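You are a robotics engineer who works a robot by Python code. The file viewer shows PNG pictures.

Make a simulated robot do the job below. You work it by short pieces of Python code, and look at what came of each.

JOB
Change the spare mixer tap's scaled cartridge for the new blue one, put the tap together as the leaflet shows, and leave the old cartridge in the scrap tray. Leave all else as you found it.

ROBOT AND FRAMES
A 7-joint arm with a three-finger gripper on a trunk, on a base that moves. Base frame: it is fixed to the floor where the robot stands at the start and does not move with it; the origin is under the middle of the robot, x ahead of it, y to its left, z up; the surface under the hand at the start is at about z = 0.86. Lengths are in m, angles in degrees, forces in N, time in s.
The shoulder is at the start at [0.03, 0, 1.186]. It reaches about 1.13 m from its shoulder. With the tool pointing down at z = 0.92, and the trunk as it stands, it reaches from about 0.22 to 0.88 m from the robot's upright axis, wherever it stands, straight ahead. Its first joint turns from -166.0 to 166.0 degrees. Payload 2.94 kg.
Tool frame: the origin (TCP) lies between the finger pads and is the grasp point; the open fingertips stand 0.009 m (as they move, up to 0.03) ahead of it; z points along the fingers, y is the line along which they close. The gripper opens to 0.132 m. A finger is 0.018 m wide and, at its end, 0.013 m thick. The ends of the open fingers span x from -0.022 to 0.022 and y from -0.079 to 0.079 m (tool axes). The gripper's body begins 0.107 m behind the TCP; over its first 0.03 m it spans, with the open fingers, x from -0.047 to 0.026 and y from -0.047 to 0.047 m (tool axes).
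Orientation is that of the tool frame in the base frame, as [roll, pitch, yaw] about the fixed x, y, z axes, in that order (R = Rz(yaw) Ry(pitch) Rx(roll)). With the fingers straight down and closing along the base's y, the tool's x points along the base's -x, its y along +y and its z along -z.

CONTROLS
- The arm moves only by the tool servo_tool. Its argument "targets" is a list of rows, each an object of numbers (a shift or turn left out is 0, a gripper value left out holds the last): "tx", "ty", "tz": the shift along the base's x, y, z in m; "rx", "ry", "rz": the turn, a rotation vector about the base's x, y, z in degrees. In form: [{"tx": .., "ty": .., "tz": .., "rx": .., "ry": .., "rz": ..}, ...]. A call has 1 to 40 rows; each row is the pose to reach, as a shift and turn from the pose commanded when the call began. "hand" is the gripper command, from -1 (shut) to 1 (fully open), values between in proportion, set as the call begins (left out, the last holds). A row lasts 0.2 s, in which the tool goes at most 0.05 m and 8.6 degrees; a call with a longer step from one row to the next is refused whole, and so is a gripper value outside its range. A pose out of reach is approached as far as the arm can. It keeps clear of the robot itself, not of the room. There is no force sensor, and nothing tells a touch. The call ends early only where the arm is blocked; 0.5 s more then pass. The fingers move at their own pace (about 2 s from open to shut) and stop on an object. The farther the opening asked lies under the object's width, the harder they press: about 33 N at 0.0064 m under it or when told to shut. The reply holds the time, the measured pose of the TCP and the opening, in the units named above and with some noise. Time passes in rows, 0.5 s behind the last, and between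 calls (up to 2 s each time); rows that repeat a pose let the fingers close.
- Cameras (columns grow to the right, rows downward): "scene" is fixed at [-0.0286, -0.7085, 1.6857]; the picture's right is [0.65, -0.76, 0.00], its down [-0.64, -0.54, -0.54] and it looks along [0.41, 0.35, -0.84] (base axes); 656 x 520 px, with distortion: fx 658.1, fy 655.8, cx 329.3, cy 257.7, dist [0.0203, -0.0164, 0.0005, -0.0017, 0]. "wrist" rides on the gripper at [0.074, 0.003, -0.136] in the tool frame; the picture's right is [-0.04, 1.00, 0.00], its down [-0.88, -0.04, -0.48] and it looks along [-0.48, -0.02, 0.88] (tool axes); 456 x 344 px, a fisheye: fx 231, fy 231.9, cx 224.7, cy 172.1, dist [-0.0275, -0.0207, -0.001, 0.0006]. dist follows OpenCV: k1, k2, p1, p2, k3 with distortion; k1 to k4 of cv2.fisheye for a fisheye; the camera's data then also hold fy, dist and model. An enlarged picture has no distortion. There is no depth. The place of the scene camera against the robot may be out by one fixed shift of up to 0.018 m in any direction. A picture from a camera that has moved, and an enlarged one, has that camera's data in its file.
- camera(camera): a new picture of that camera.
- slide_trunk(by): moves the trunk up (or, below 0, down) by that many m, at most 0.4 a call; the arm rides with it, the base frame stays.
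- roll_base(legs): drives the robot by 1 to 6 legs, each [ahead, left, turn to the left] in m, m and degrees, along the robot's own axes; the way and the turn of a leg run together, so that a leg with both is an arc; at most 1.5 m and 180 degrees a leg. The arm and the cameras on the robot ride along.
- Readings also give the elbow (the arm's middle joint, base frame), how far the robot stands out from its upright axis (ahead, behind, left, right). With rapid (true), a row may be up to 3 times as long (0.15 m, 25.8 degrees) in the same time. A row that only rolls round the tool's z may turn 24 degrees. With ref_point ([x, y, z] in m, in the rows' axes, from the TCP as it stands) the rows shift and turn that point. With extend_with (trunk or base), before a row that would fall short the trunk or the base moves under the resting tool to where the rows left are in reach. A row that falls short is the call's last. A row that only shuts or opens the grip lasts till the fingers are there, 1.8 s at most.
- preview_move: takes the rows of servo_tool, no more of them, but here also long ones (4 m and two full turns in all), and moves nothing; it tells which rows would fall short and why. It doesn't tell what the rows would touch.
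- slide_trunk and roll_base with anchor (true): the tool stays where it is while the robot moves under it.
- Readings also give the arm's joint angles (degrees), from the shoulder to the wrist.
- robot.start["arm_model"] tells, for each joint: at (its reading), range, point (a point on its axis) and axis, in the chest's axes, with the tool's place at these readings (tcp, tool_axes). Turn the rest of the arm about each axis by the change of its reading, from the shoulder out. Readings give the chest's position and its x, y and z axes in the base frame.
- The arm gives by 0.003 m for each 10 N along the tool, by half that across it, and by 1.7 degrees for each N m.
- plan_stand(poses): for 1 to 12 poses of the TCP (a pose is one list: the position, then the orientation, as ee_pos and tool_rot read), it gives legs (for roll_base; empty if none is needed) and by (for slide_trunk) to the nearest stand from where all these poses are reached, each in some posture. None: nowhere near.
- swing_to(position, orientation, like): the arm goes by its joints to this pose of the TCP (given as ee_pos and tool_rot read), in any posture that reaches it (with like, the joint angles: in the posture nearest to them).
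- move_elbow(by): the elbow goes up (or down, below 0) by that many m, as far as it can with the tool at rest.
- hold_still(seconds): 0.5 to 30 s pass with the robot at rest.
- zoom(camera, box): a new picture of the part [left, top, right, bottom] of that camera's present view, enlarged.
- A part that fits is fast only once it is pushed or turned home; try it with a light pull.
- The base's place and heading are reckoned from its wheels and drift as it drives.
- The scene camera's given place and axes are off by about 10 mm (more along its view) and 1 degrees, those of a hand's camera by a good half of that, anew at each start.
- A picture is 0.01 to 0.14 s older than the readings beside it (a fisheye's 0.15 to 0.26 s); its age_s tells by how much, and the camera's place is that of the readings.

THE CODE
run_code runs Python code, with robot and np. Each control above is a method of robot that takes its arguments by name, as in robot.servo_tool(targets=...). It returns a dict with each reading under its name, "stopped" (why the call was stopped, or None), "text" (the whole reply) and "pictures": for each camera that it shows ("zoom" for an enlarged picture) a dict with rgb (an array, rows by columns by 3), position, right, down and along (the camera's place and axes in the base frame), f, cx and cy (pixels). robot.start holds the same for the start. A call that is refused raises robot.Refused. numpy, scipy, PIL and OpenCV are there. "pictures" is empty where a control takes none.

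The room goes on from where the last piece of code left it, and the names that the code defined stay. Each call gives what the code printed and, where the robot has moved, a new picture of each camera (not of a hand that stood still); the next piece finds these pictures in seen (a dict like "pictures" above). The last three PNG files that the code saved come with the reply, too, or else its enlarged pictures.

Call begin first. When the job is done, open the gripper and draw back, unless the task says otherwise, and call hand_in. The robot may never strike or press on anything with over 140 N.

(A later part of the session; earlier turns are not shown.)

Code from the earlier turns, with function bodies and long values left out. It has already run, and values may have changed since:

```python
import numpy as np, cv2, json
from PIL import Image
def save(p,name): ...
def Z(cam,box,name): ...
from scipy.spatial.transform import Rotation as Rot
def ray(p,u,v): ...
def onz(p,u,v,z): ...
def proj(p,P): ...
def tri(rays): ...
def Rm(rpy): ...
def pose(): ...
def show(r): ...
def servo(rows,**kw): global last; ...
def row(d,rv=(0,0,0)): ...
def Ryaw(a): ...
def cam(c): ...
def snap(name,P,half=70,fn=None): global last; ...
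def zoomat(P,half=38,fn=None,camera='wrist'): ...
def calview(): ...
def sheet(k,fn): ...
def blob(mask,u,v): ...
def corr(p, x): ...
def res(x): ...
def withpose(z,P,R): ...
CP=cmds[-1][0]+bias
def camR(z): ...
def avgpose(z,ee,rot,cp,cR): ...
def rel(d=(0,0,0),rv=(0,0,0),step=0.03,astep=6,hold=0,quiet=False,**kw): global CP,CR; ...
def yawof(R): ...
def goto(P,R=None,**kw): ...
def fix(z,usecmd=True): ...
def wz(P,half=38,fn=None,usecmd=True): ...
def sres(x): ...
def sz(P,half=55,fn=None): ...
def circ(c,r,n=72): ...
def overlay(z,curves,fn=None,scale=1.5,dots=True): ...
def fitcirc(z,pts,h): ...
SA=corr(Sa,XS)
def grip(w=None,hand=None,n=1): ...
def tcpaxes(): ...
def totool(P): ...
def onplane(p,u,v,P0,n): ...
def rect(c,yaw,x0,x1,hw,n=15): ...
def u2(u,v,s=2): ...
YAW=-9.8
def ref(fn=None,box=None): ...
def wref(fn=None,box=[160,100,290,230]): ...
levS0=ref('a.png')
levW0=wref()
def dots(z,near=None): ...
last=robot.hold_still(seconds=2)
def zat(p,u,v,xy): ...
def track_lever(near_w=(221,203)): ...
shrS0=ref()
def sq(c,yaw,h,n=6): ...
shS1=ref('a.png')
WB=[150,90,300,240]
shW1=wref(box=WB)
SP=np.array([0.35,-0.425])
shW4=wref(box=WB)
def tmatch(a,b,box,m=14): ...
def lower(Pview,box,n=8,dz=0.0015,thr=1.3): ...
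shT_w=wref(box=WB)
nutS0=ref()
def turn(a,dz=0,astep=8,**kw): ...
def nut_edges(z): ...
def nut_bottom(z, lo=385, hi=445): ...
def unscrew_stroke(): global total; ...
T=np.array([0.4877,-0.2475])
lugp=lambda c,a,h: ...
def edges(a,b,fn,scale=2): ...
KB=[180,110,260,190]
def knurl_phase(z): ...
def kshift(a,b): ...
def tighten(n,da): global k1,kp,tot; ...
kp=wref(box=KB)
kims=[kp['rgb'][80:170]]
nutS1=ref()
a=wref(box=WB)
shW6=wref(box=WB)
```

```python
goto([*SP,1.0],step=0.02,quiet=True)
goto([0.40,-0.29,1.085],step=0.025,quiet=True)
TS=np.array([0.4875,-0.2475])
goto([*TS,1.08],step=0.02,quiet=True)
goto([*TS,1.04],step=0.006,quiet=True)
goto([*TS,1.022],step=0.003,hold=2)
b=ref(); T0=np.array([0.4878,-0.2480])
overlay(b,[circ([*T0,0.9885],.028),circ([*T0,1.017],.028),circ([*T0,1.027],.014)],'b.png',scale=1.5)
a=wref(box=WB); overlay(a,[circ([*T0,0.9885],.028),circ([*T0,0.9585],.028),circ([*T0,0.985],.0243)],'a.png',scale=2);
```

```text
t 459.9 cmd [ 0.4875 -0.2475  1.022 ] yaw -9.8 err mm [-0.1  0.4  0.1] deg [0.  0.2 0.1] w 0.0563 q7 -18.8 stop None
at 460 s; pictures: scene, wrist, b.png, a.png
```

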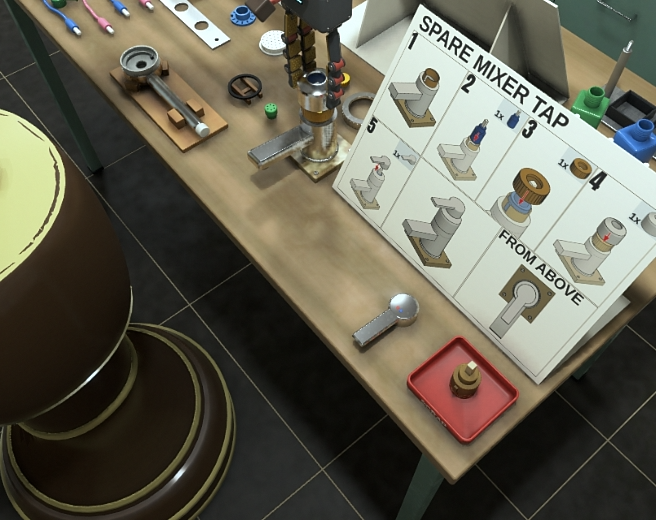

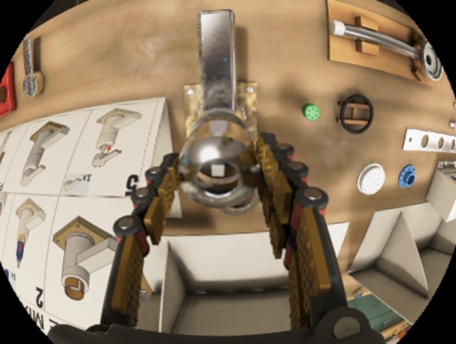

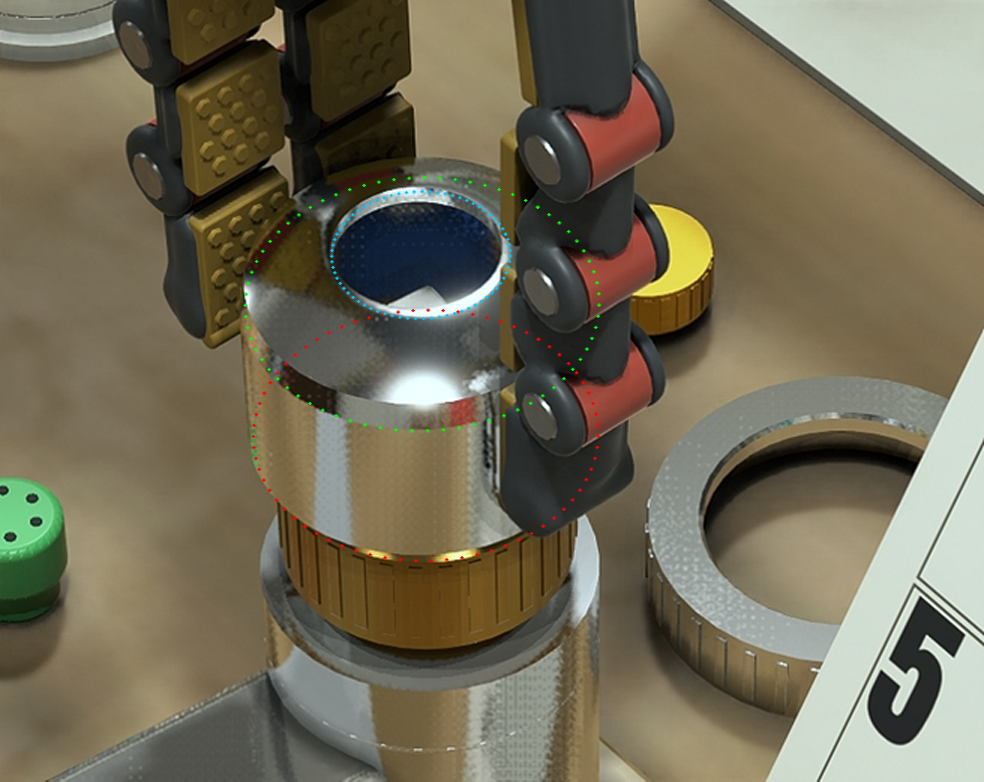

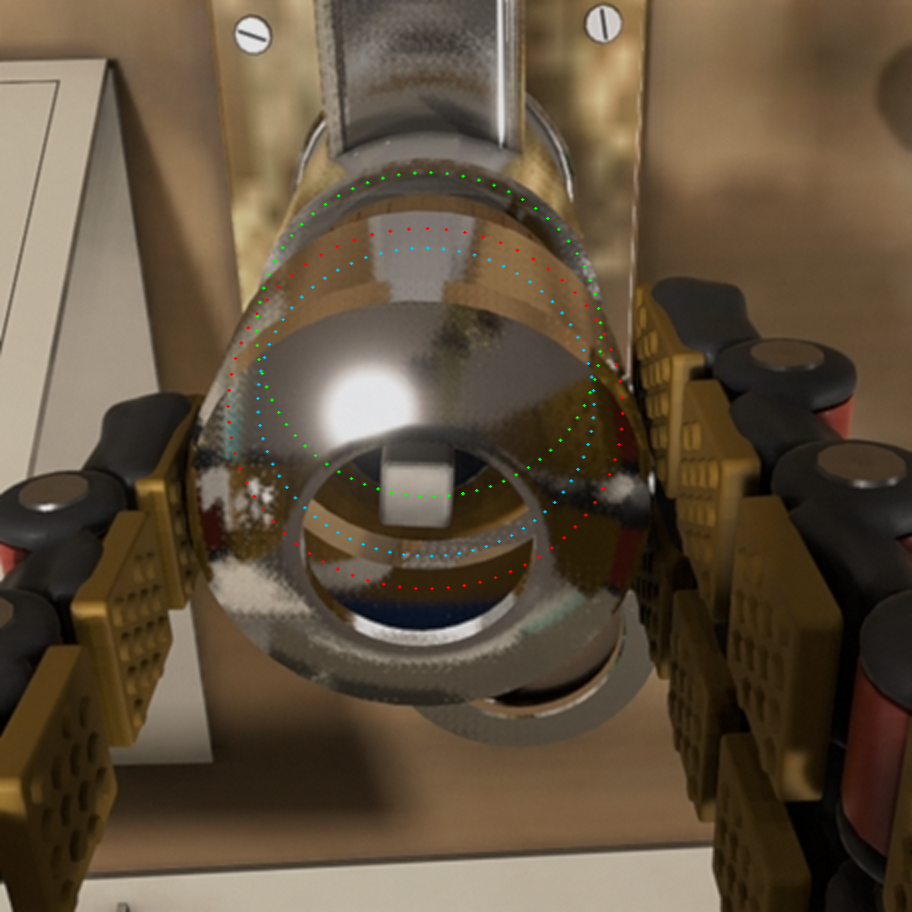

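```python
TS=np.array([0.4876,-0.2478])
for zt in (1.017,1.013,1.008,1.002,0.997,0.994,0.992,0.990):
    goto([*TS,zt],step=0.002,hold=2)
    if last['ee_pos'][2]-CP[2]>0.003: break
b=ref(); a=wref(box=WB)
edges(shS1['rgb'][150:510,130:450],b['rgb'][150:510,130:450],'b.png',scale=2.5); edges(shW1['rgb'],a['rgb'],'a.png');
```

```text
t 461.3 cmd [ 0.4876 -0.2478  1.017 ] yaw -9.8 err mm [ 0.2 -0.1 -0.5] deg [0.  0.2 0.1] w 0.0563 q7 -18.8 stop None
t 462.2 cmd [ 0.4876 -0.2478  1.013 ] yaw -9.8 err mm [-0.6  0.3  0.8] deg [0.  0.1 0.1] w 0.0563 q7 -18.7 stop None
t 463.3 cmd [ 0.4876 -0.2478  1.008 ] yaw -9.8 err mm [0.3 0.3 1.1] deg [0.  0.1 0.1] w 0.0563 q7 -18.7 stop None
t 464.4 cmd [ 0.4876 -0.2478  1.002 ] yaw -9.8 err mm [-0.6  1.1  1.1] deg [0.  0.1 0.1] w 0.0563 q7 -18.8 stop None
t 465.5 cmd [ 0.4876 -0.2478  0.997 ] yaw -9.8 err mm [-1.  -0.8  1.6] deg [0.  0.1 0.1] w 0.0563 q7 -18.8 stop None
t 466.4 cmd [ 0.4876 -0.2478  0.994 ] yaw -9.8 err mm [0.1 0.9 0.4] deg [-0.1  0.   0.1] w 0.0563 q7 -18.8 stop None
t 467.1 cmd [ 0.4876 -0.2478  0.992 ] yaw -9.8 err mm [-0.2 -0.2  1. ] deg [0.  0.1 0.1] w 0.0563 q7 -18.8 stop None
t 468.1 cmd [ 0.4876 -0.2478  0.99  ] yaw -9.8 err mm [0.6 1.2 0. ] deg [-0.1  0.   0.1] w 0.0563 q7 -18.8 stop None
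at 468 s; pictures: scene, wrist, b.png, a.png
```

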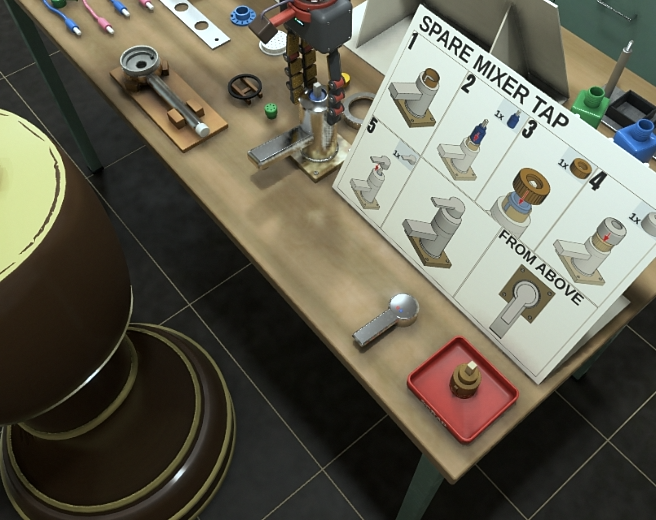

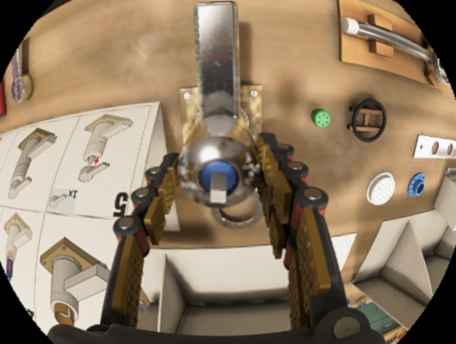

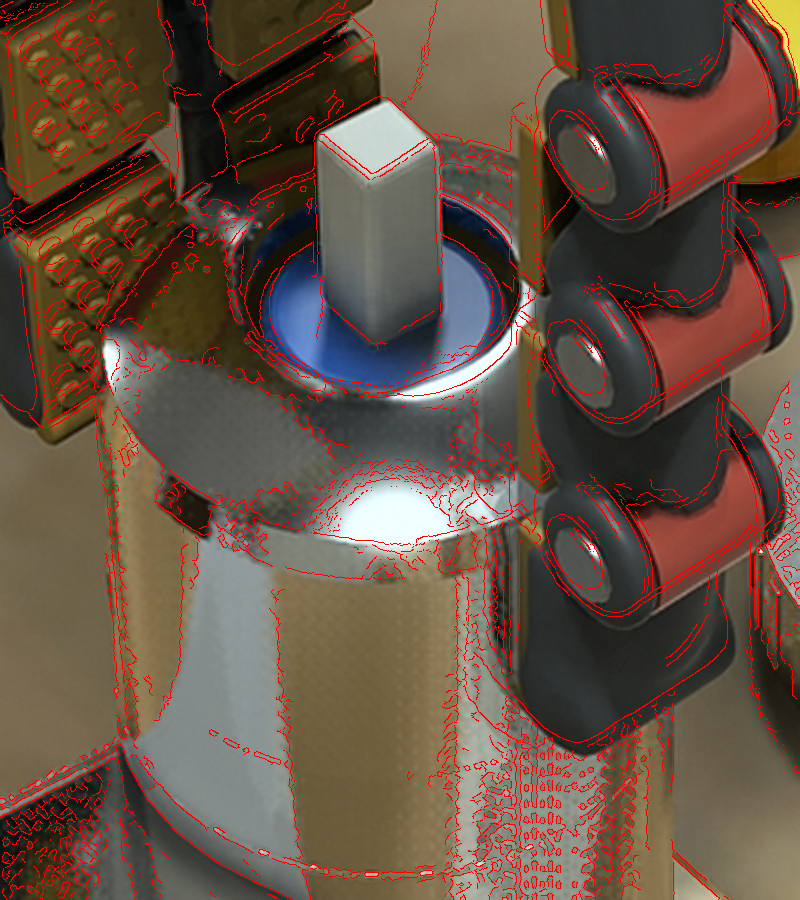

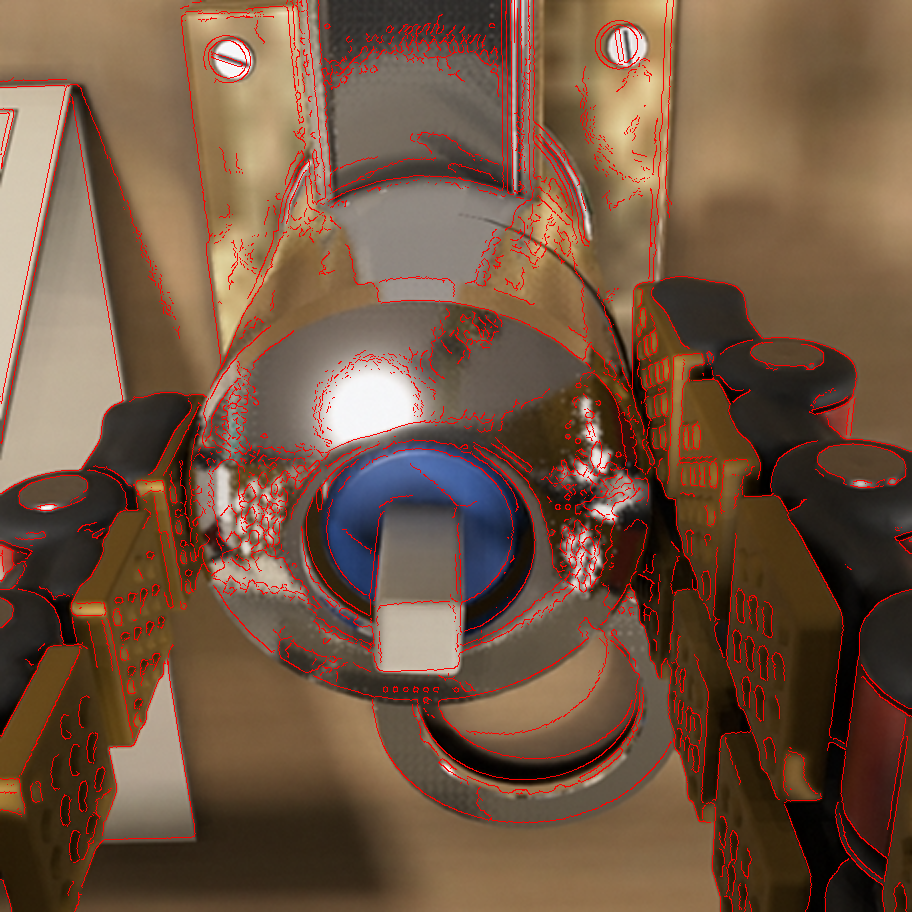

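```python
TS=np.array([0.4876,-0.2473])
goto([*TS,0.9915],hold=2)
goto([*TS,0.988],step=0.001,hold=2)
goto([*TS,0.986],step=0.001,hold=2)
goto([*TS,0.9905],step=0.002,hold=2)
grip(0.061,n=2); grip(0.074,n=2)
goto([*TS,1.07],step=0.012,quiet=True)
goto([0.53,-0.255,1.10],hold=2)
a=wz([*T0,1.0],38); stem_top=a; shrS1=ref()
overlay(a,[sq([*T0,1.016],YAW,0.0045)],'a.png',scale=2)
edges(shrS0['rgb'][150:510,130:450],shrS1['rgb'][150:510,130:450],'b.png',scale=2.5);
Image.fromarray(np.hstack([shrS0['rgb'][150:,130:450],shrS1['rgb'][150:,130:450]])).resize((1280,742)).save('c.png')
```

```text
t 468.7 cmd [ 0.4876 -0.2473  0.9915] yaw -9.8 err mm [ 1.   1.2 -1.7] deg [-0.1  0.   0.1] w 0.0563 q7 -18.8 stop None
t 470.0 cmd [ 0.4876 -0.2473  0.988 ] yaw -9.8 err mm [1.  1.2 1.7] deg [-0.1  0.   0.1] w 0.0563 q7 -18.7 stop None
t 470.9 cmd [ 0.4876 -0.2473  0.986 ] yaw -9.8 err mm [1.  1.2 3.7] deg [-0.   0.   0.1] w 0.0563 q7 -18.8 stop None
t 472.0 cmd [ 0.4876 -0.2473  0.9905] yaw -9.8 err mm [ 0.9  1.2 -0.8] deg [-0.   0.   0.1] w 0.0563 q7 -18.9 stop None
t 473.3 hand -0.076 w 0.0611 err [-0.3  1.   0. ] deg [-0.   0.   0.1] None
t 474.2 hand 0.121 w 0.0743 err [-0.2  0.5 -0.5] deg [0.1 0.1 0.1] None
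t 477.1 cmd [ 0.53  -0.255  1.1  ] yaw -9.8 err mm [-0.6  1.7  0.7] deg [0.1 0.1 0.1] w 0.0743 q7 -17.5 stop None
at 477 s; pictures: scene, wrist, a.png, b.png, c.png
```

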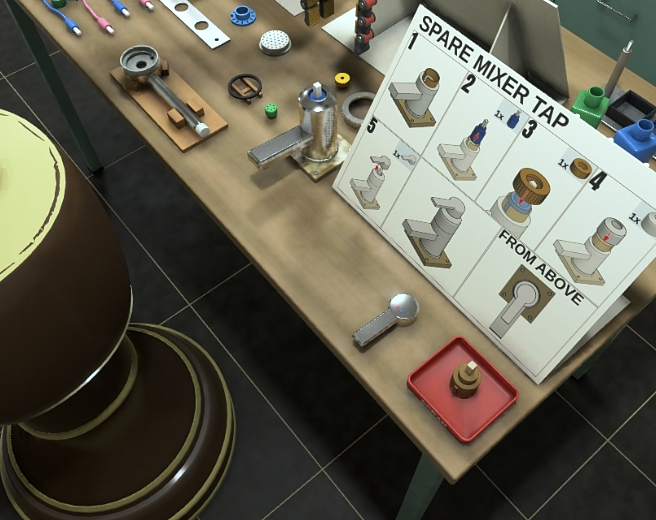

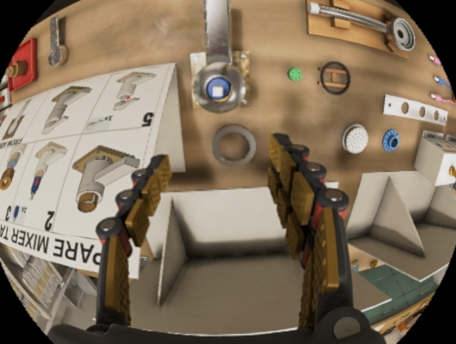

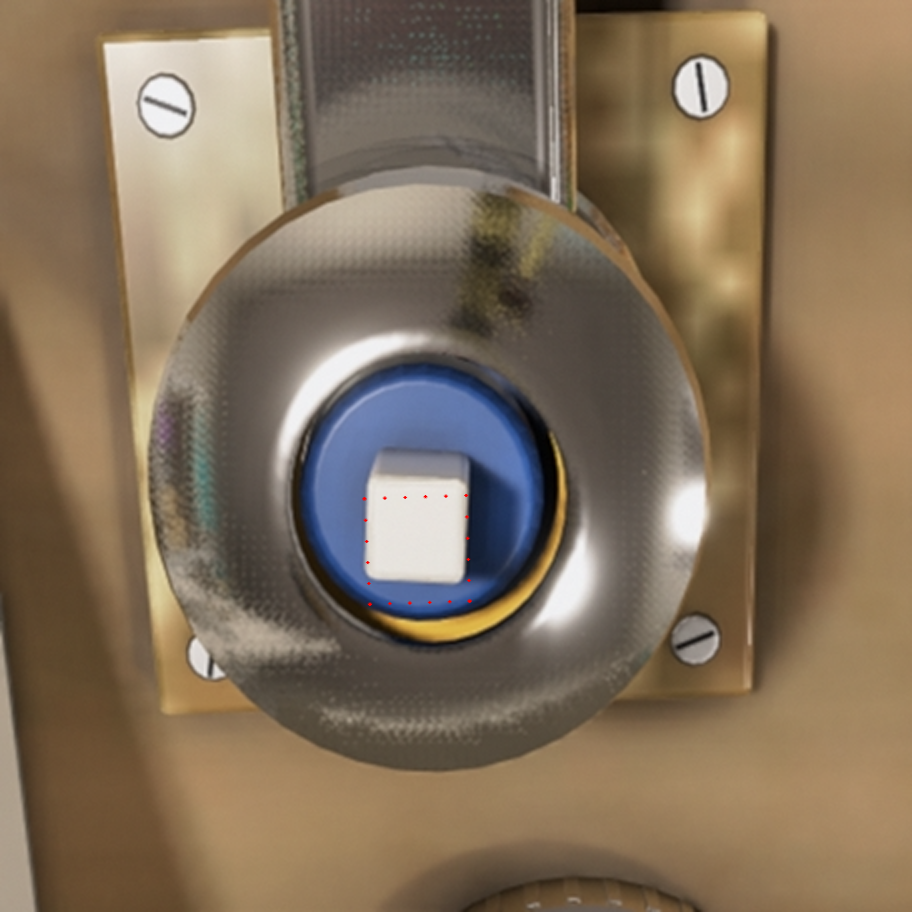

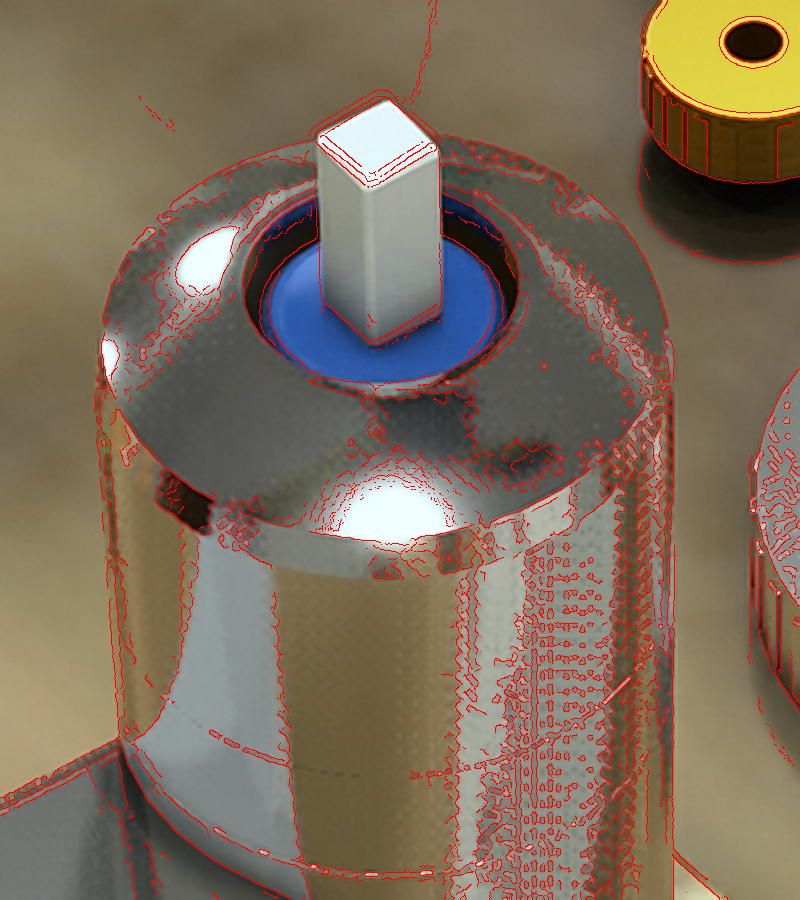

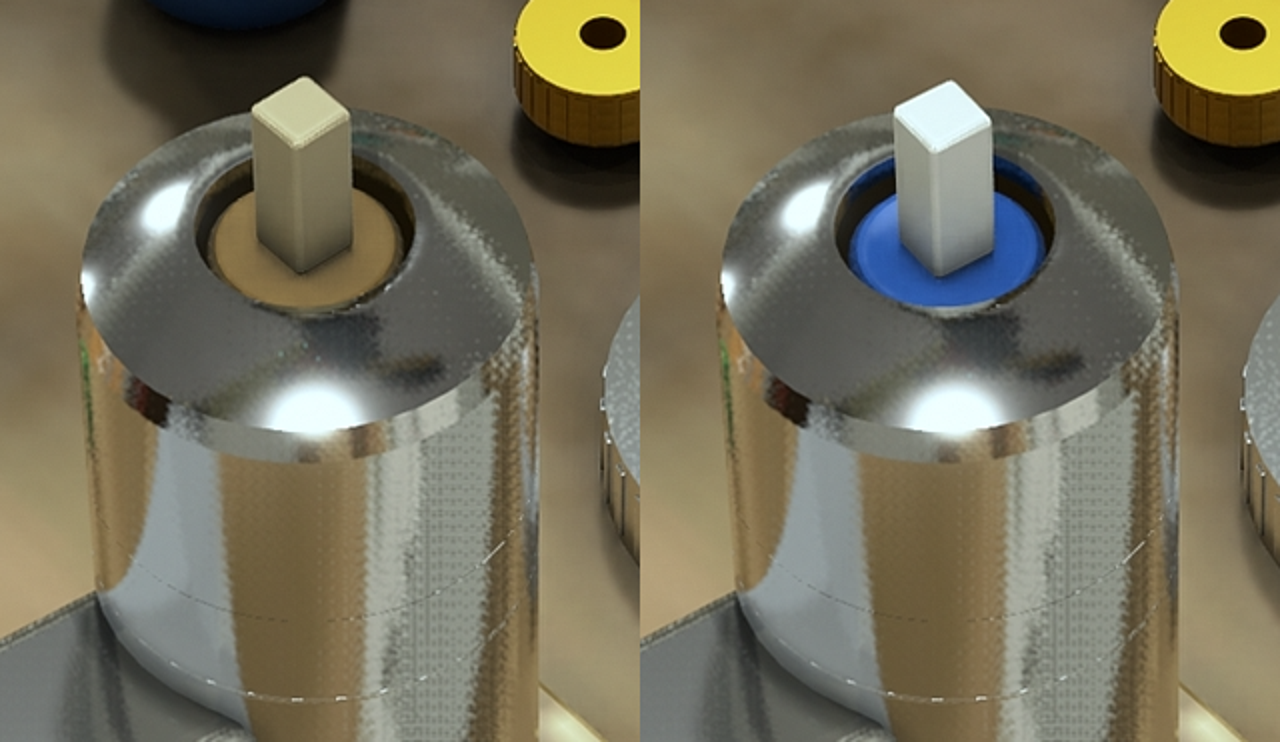

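```python
grip(0.06)
goto([0.44,-0.30,1.08],quiet=True)
goto([0.345,-0.48,1.0],quiet=True)
goto([0.343,-0.5245,0.945],step=0.02,hold=2)
w=wz([0.33,-0.522,0.889],70,'a.png')
im=w['rgb']; u,v=proj(w,[0.335,-0.523,0.889])[0]
dr,db=dots(w,(u,v)); Pr=onz(w,*dr,0.889); Pb=onz(w,*db,0.889); print(Pr,Pb,np.linalg.norm(Pr-Pb))
yl=np.degrees(np.arctan2(*(Pr-Pb)[[1,0]]))-90; print('yaw',yl)
hub=(Pr+Pb)/2+Rot.from_euler('z',yl,degrees=True).apply([0.008,0,0]); print(hub)
def levmodel(h,yaw): return [circ([h[0],h[1],h[2]-0.0015],.0205),rect([h[0],h[1],h[2]+0.006],yaw,0.083,0.083,0.0093,4),circ([h[0],h[1],h[2]-0.024],.0205)]
overlay(w,levmodel(hub,yl),'a.png',scale=2);
```

```text
t 477.8 hand -0.091 w 0.0602 err [-1.3  0.3 -0.2] deg [0.1 0.2 0.1] None
t 482.7 cmd [ 0.343  -0.5245  0.945 ] yaw -9.8 err mm [-1.   1.   0.1] deg [-0.  0.  0.] w 0.0603 q7 -49.7 stop None
[ 0.3322908  -0.51984498  0.889     ] [ 0.33105145 -0.52609706  0.889     ] 0.0063737402102454635
yaw -11.21237399604982
[ 0.33951843 -0.52452659  0.889     ]
at 483 s; pictures: scene, wrist, a.png
```

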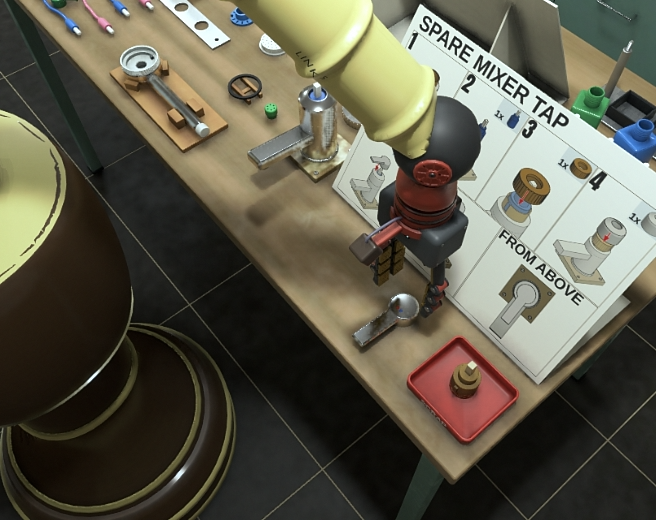

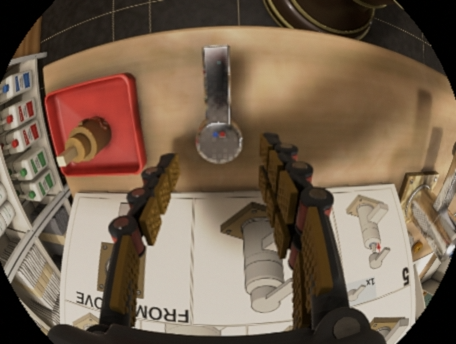

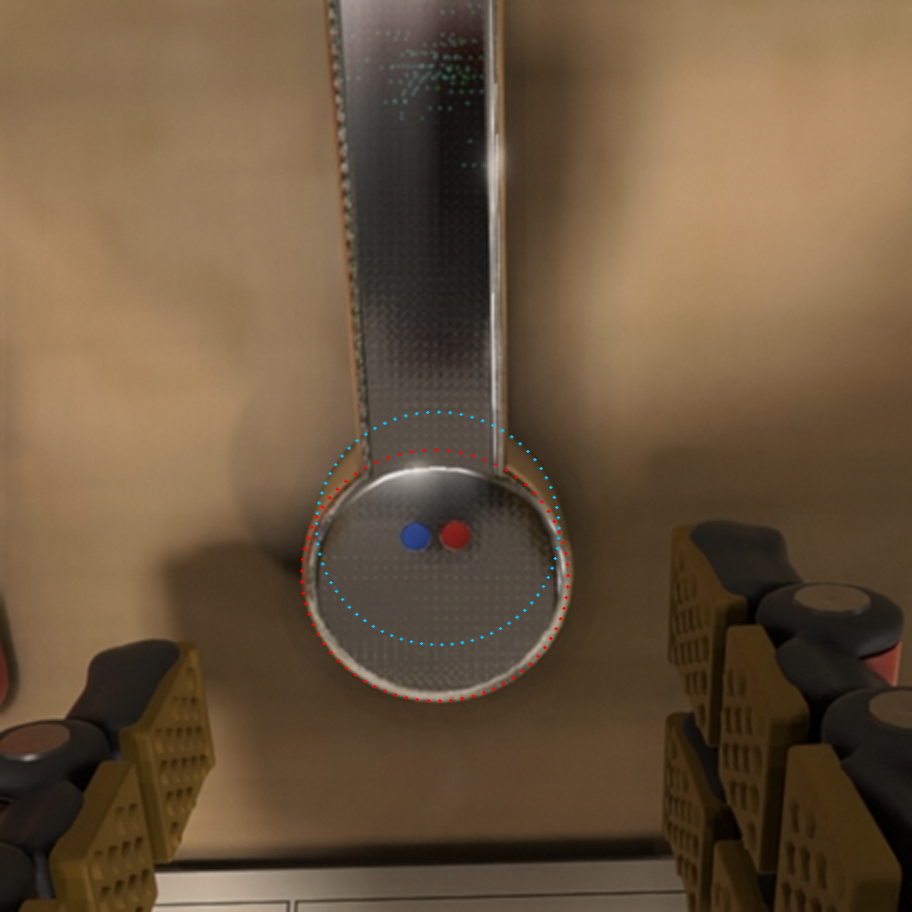

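```python
LH=np.array([0.3403,-0.5246])
goto([*LH,0.8985],Ryaw(-10.3),step=0.008,hold=2)
grip(0.049,n=2)
lw=wref(); edges(levW0['rgb'],lw['rgb'],'a.png')
LB=[165,30,275,200]
sz([LH[0]-0.02,LH[1],0.88],55,'b.png');
```

```text
t 484.4 cmd [ 0.3403 -0.5246  0.8985] yaw -10.3 err mm [ 0.1 -0.2  0.3] deg [ 0.3  0.  -0. ] w 0.0603 q7 -49.4 stop None
t 485.4 hand -0.258 w 0.0493 err [0.2 0.1 0.4] deg [-0.1 -0.1  0.1] None
at 485 s; pictures: scene, wrist, a.png, b.png
```

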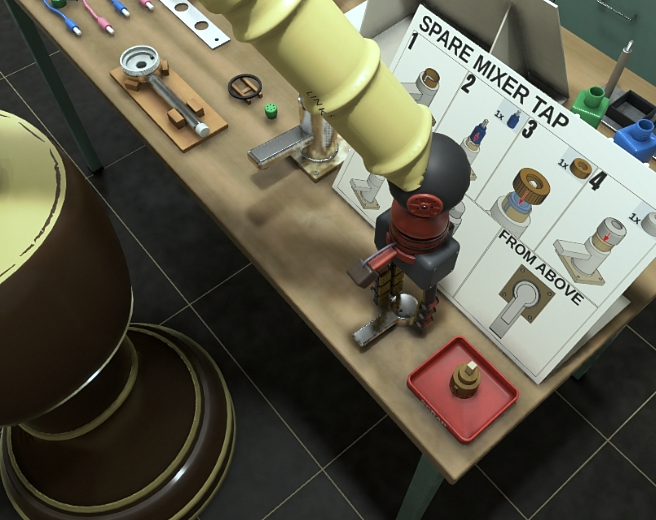

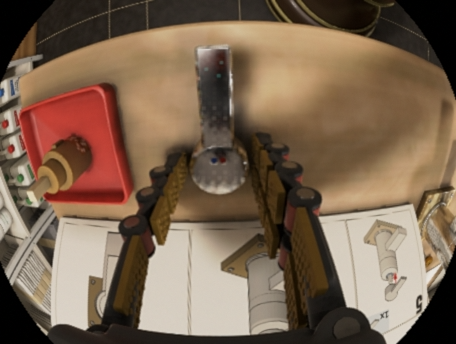

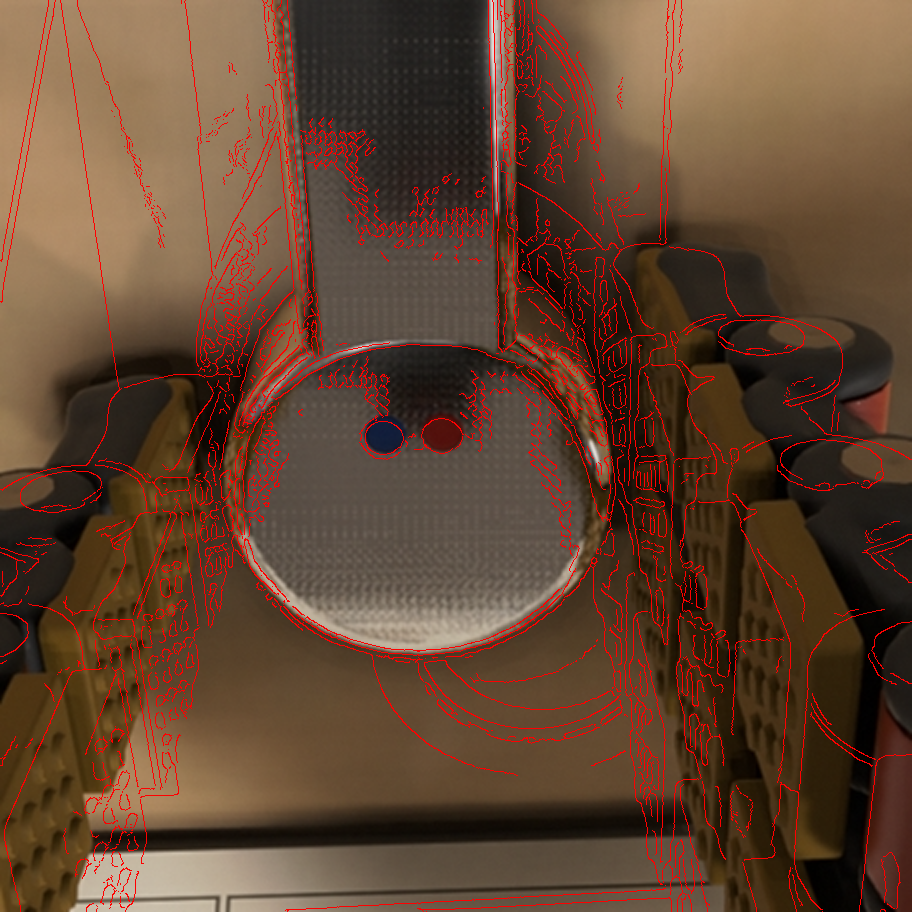

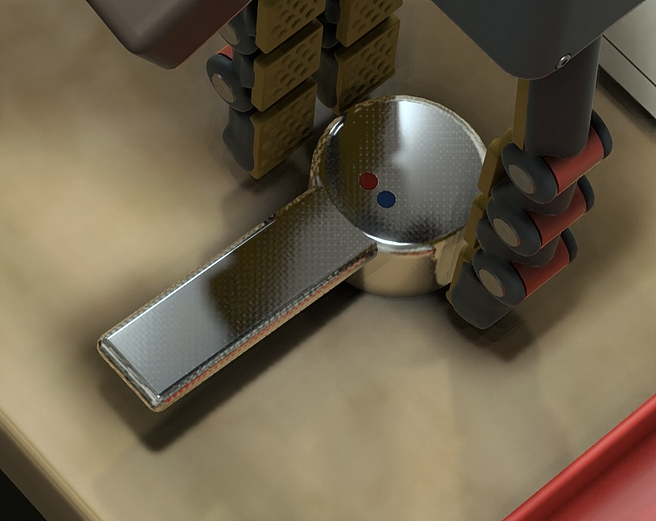

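```python
grip(0.045,n=2); grip(hand=-1,n=4)
l0=wref(box=LB); l0b=wref()
rel([0,0,0.004],step=0.001,hold=1); rel([0,0,0.016],step=0.004,hold=2)
l1=wref(box=LB); l1b=wref()
edges(l0['rgb'],l1['rgb'],'a.png'); edges(levW0['rgb'],l1b['rgb'],'c.png')
sz([LH[0]-0.02,LH[1],0.89],55,'b.png');
```

```text
t 486.4 hand -0.318 w 0.0453 err [ 0.   2.1 -1.6] deg [0.  0.  0.1] None
t 488.0 hand -1 w 0.0411 err [ 0.5  1.9 -1.6] deg [-0.1 -0.1 -0. ] None
t 489.1 cmd [ 0.3403 -0.5246  0.9025] yaw -10.3 err mm [ 0.2  1.1 -0.3] deg [-0.1 -0.1 -0. ] w 0.0411 q7 -49.3 stop None
t 490.5 cmd [ 0.3403 -0.5246  0.9185] yaw -10.3 err mm [-0.3 -1.5  1.8] deg [-0.1 -0.1 -0. ] w 0.0411 q7 -49.4 stop None
at 490 s; pictures: scene, wrist, a.png, c.png, b.png
```

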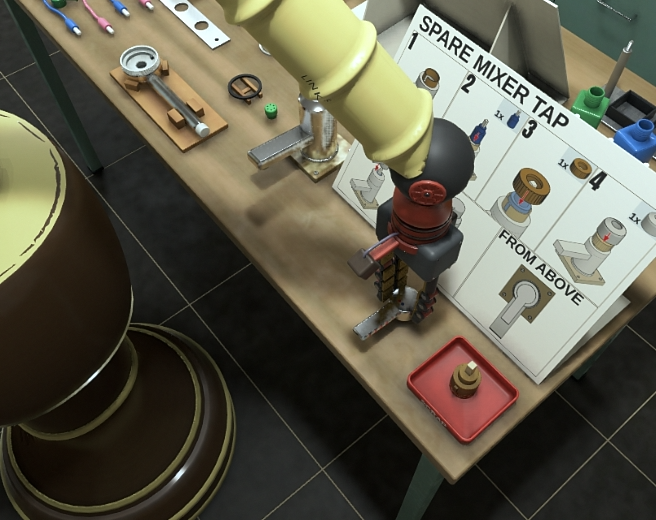

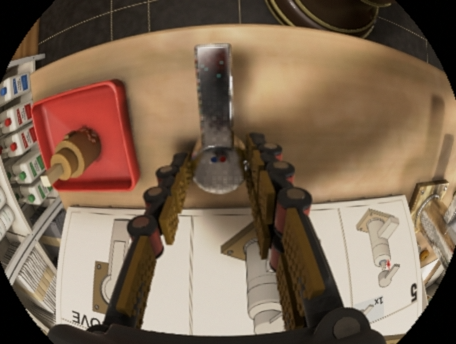

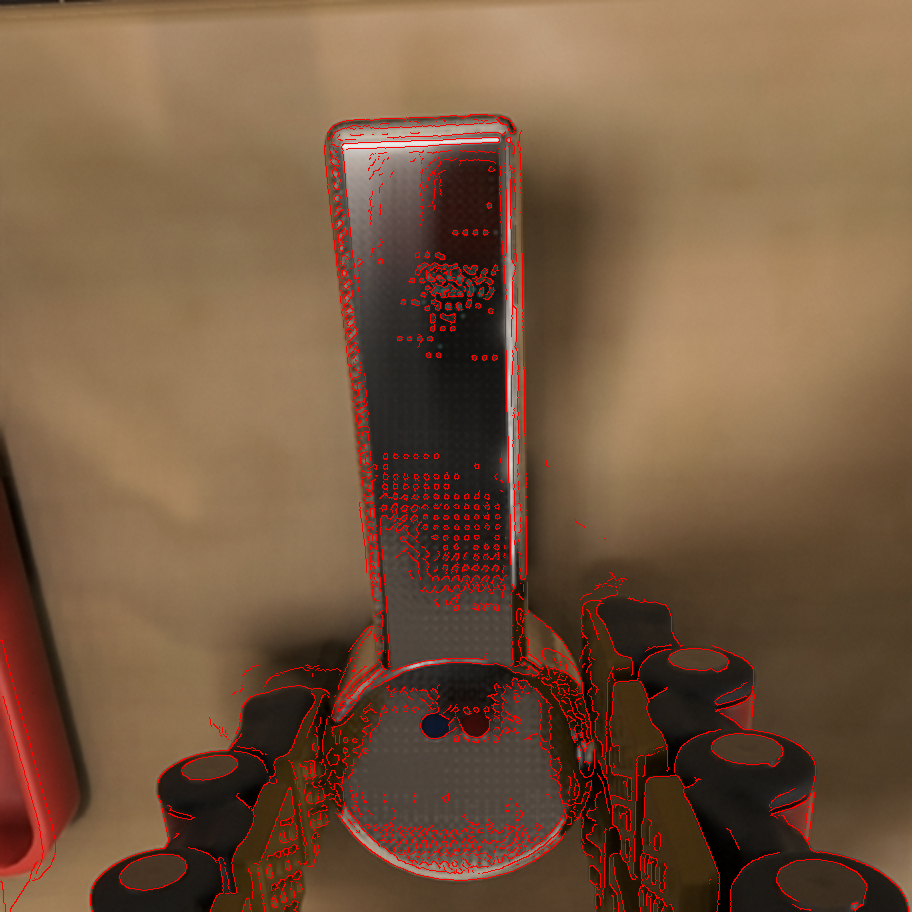

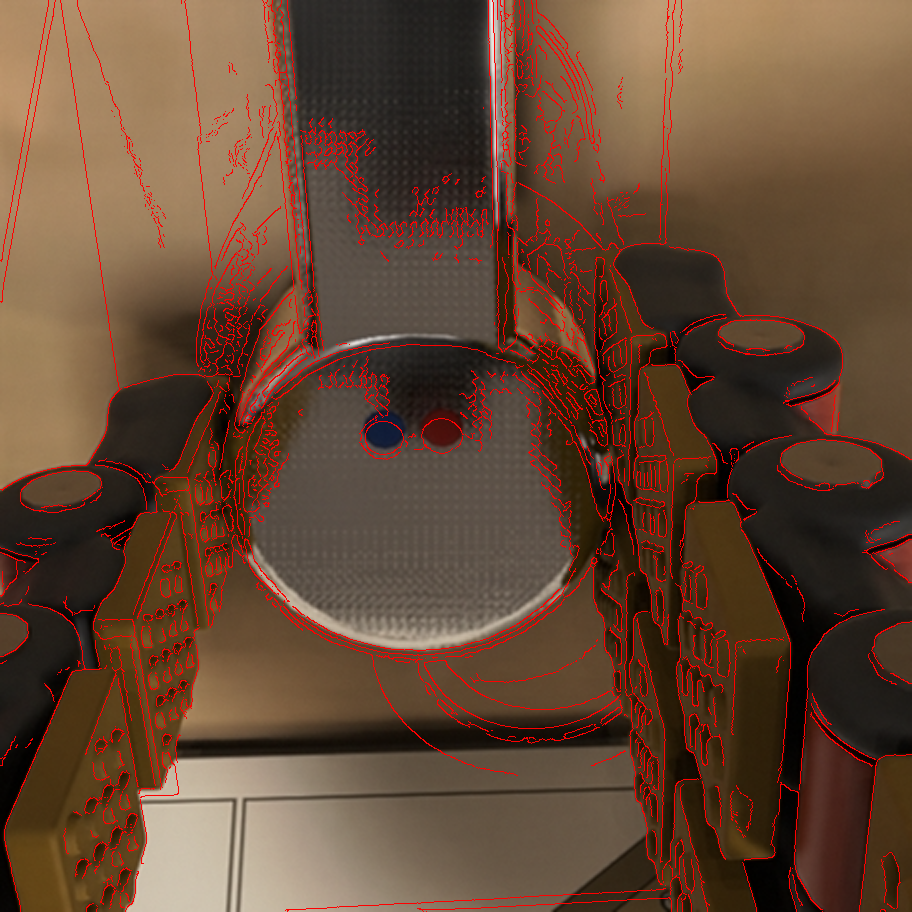

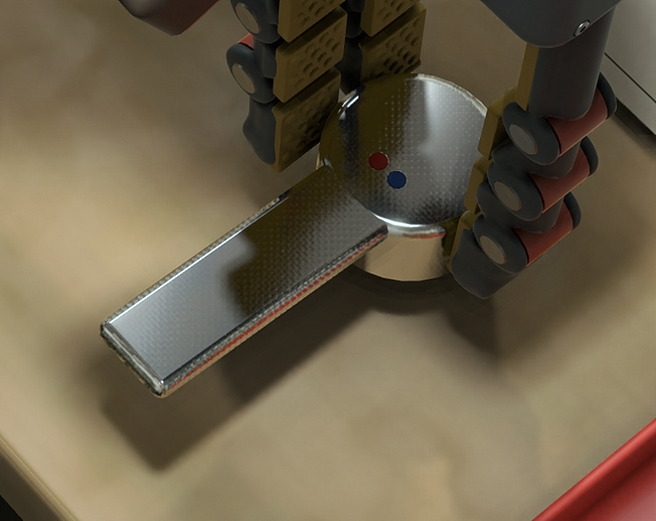

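```python
goto([*LH,1.0],step=0.015,quiet=True)
goto([0.39,-0.33,1.085],step=0.02,quiet=True)
TL=np.array([0.4875,-0.2478])
goto([*TL,1.085],Ryaw(-12),step=0.015,quiet=True)
goto([*TL,1.057],step=0.006,hold=2)
def dots2(z,Pg):
    u,v=proj(z,Pg)[0]
    im=z['rgb'].astype(float);R_,G_,B_=im[...,0],im[...,1],im[...,2]
    m=np.zeros(R_.shape,bool); m[max(0,int(v)-40):int(v)+40,max(0,int(u)-45):int(u)+45]=True
    r=blob(m&(R_>1.45*G_+10)&(R_>1.45*B_+10)&(abs(G_-B_)<25),u,v); b=blob(m&(B_>1.25*R_+10),*r[1])
    return r[1],b[1]
def levpose(S,W,zg):
    Pg=[0.48,-0.2462,zg]; ds=dots2(S,Pg); dw=dots2(W,Pg)
    X=[tri([ray(S,*ds[k]),ray(W,*dw[k])]) for k in range(2)]
    return (X[0][0]+X[1][0])/2,X[0][1][0],ds,dw
print('orig',levpose(levS0,levW0,1.022))
S=ref('b.png',[250,40,360,127]); W=wref(); print(levpose(S,W,1.05))
Wl=wref('a.png',box=LB)
```

```text
t 498.7 cmd [ 0.4875 -0.2478  1.057 ] yaw -12.0 err mm [0.3 0.1 0.8] deg [ 0.3 -0.1  0.2] w 0.0411 q7 -17.1 stop None
orig (array([ 0.47915481, -0.24624264,  1.02286196]), 0.0007004940881581628, (array([244.5708502, 189.951417 ]), array([260.75330396, 203.86784141])), (array([220.41102757, 217.78446115]), array([191.38810198, 218.87818697])))
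(array([ 0.47845054, -0.24633561,  1.04929917]), 0.00035364795446015133, (array([358.03149606, 166.01968504]), array([373.63519313, 180.64377682])), (array([220.49616368, 213.25575448]), array([191.78034682, 214.3699422 ])))
at 499 s; pictures: scene, wrist, b.png, a.png
```

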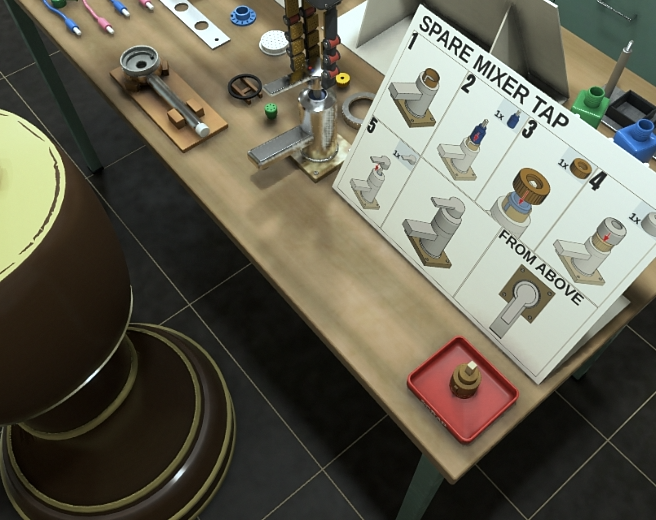

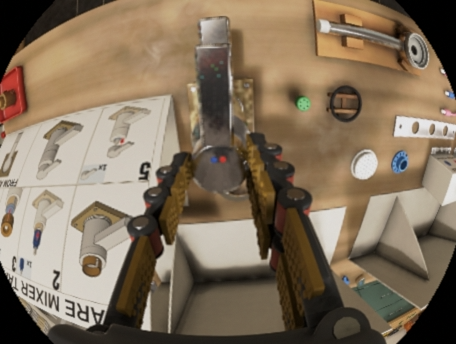

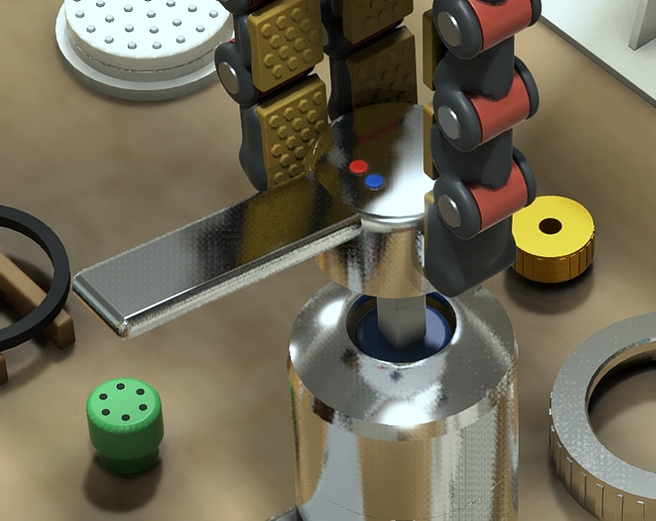

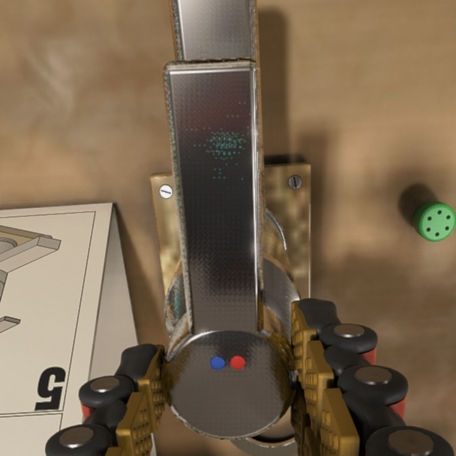

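```python
print('orig free',onz(SA,283.5,110.5,1.0223),'gripped',onz(levS0,244.6,190,1.0223))
print('tipR',tri([ray(S,77,281),ray(Wl,252,68)]),'tipL',tri([ray(S,124,324),ray(Wl,171,71)]))
print('orig tipR',zat(SA,55,210,[0.408,-0.2243]),'orig tipL',zat(SA,98,249,[0.4048,-0.2426]))
TL=TL+np.array([0.0005,-0.0001])
for zt in (1.052,1.049,1.047,1.045,1.042):
    goto([*TL,zt],step=0.0015,hold=2)
    S=ref(box=[250,40,360,127]); W=wref(); p=levpose(S,W,zt-0.0077); print('    dots',np.round(p[0],4),np.round(p[3][0],1))
    if last['ee_pos'][2]-CP[2]>0.003 or abs(p[3][0][1]-213.3)>2: break
save(S,'b.png')
```

```text
orig free [ 0.48087221 -0.24319346  1.0223    ] gripped [ 0.48089314 -0.24287846  1.0223    ]
tipR (array([ 0.40803725, -0.22263278,  1.05320379]), [0.00029243107062173427, 0.0002924310706217694]) tipL (array([ 0.40454311, -0.24026821,  1.05396436]), [0.00045761587081224325, 0.00045761587081230874])
orig tipR [ 0.40857611 -0.22480684  1.02732501] orig tipL [ 0.40574545 -0.24345877  1.02723047]
t 500.0 cmd [ 0.488  -0.2479  1.052 ] yaw -12.0 err mm [0.3 1.9 0.5] deg [0.2 0.1 0.2] w 0.0411 q7 -17.0 stop None
    dots [ 0.4797 -0.2456  1.044 ] [220.5 213.3]
t 501.2 cmd [ 0.488  -0.2479  1.049 ] yaw -12.0 err mm [-0.1  0.8  0.3] deg [0.3 0.  0.2] w 0.0411 q7 -17.0 stop None
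    dots [ 0.4791 -0.246   1.0415] [220.4 213.3]
t 502.0 cmd [ 0.488  -0.2479  1.047 ] yaw -12.0 err mm [1.2 1.5 1. ] deg [0.3 0.  0.2] w 0.0411 q7 -17.0 stop None
    dots [ 0.4794 -0.2457  1.0399] [220.5 213.3]
t 502.9 cmd [ 0.488  -0.2479  1.045 ] yaw -12.0 err mm [-0.4  0.5  0.1] deg [0.3 0.  0.2] w 0.0411 q7 -17.0 stop None
    dots [ 0.4794 -0.2463  1.0376] [220.5 213.3]
t 503.8 cmd [ 0.488  -0.2479  1.042 ] yaw -12.0 err mm [0.2 0.8 0.7] deg [0.3 0.  0.3] w 0.0411 q7 -17.0 stop None
    dots [ 0.4793 -0.2463  1.0345] [220.5 213.3]
at 504 s; pictures: scene, wrist, b.png
```

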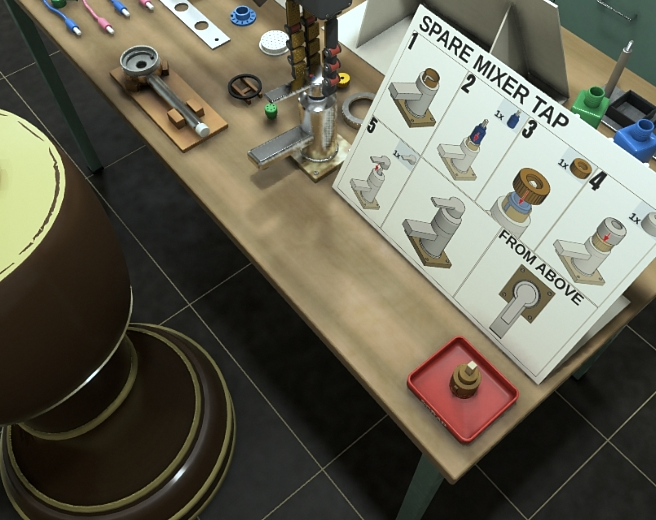

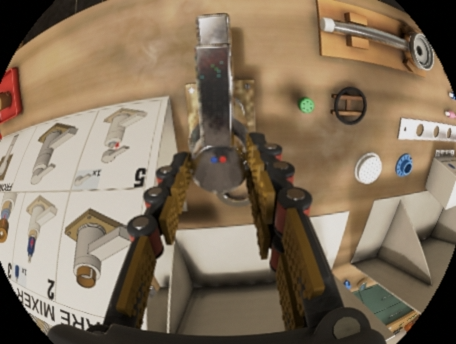

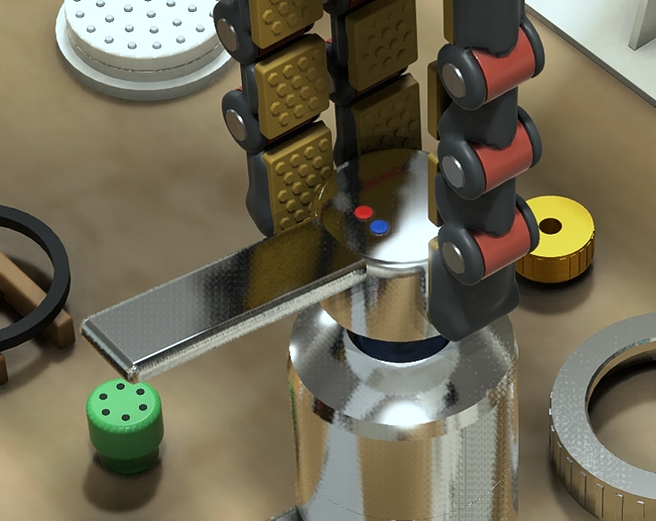

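```python
goto([*TL,1.040],Ryaw(-10.3),step=0.0015,hold=2)
for zt in (1.037,1.034,1.032,1.0305,1.029,1.027):
    goto([*TL,zt],step=0.0015,hold=2)
    S=ref(); W=wref(); p=levpose(S,W,max(zt-0.0077,1.023)); print('    dots',np.round(p[0],4),'scene',np.round(p[2][0],1),'wrist',np.round(p[3][0],1))
    if last['ee_pos'][2]-CP[2]>0.004 or abs(p[3][0][1]-213.3)>3: break
save(S,'b.png'); edges(levS0['rgb'][100:420,0:420],S['rgb'][100:420,0:420],'a.png',scale=2.3);
```

```text
t 504.7 cmd [ 0.488  -0.2479  1.04  ] yaw -10.3 err mm [1.6 1.7 0.6] deg [ 0.   0.1 -0.2] w 0.0411 q7 -17.9 stop None
t 505.6 cmd [ 0.488  -0.2479  1.037 ] yaw -10.3 err mm [1.  0.6 0.6] deg [ 0.   0.1 -0.2] w 0.0411 q7 -17.8 stop None
    dots [ 0.4797 -0.2463  1.0294] scene [244.8 168.4] wrist [220.5 213.3]
t 506.5 cmd [ 0.488  -0.2479  1.034 ] yaw -10.3 err mm [-0.5  1.2  0.4] deg [ 0.   0.1 -0.2] w 0.0411 q7 -17.8 stop None
    dots [ 0.4796 -0.2459  1.0264] scene [245.3 176.6] wrist [220.5 213.3]
t 507.4 cmd [ 0.488  -0.2479  1.032 ] yaw -10.3 err mm [0.8 0.1 1.6] deg [ 0.   0.1 -0.2] w 0.0411 q7 -17.9 stop None
    dots [ 0.4799 -0.2462  1.0247] scene [245.5 183.1] wrist [220.5 213.3]
t 508.1 cmd [ 0.488  -0.2479  1.0305] yaw -10.3 err mm [-0.1  1.4  0.3] deg [ 0.   0.1 -0.2] w 0.0411 q7 -17.9 stop None
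    dots [ 0.4792 -0.2463  1.0229] scene [245.8 189.1] wrist [220.5 213.3]
t 508.8 cmd [ 0.488  -0.2479  1.029 ] yaw -10.3 err mm [-0.1  1.7  0.3] deg [-0.   0.  -0.2] w 0.0411 q7 -17.9 stop None
    dots [ 0.4794 -0.2463  1.0219] scene [246.  192.3] wrist [220.5 213.3]
t 509.7 cmd [ 0.488  -0.2479  1.027 ] yaw -10.3 err mm [-0.1  1.8  2.2] deg [-0.   0.  -0.2] w 0.0411 q7 -17.8 stop None
    dots [ 0.4792 -0.2462  1.0219] scene [245.6 192.1] wrist [220.5 213.3]
at 510 s; pictures: scene, wrist, b.png, a.png
```

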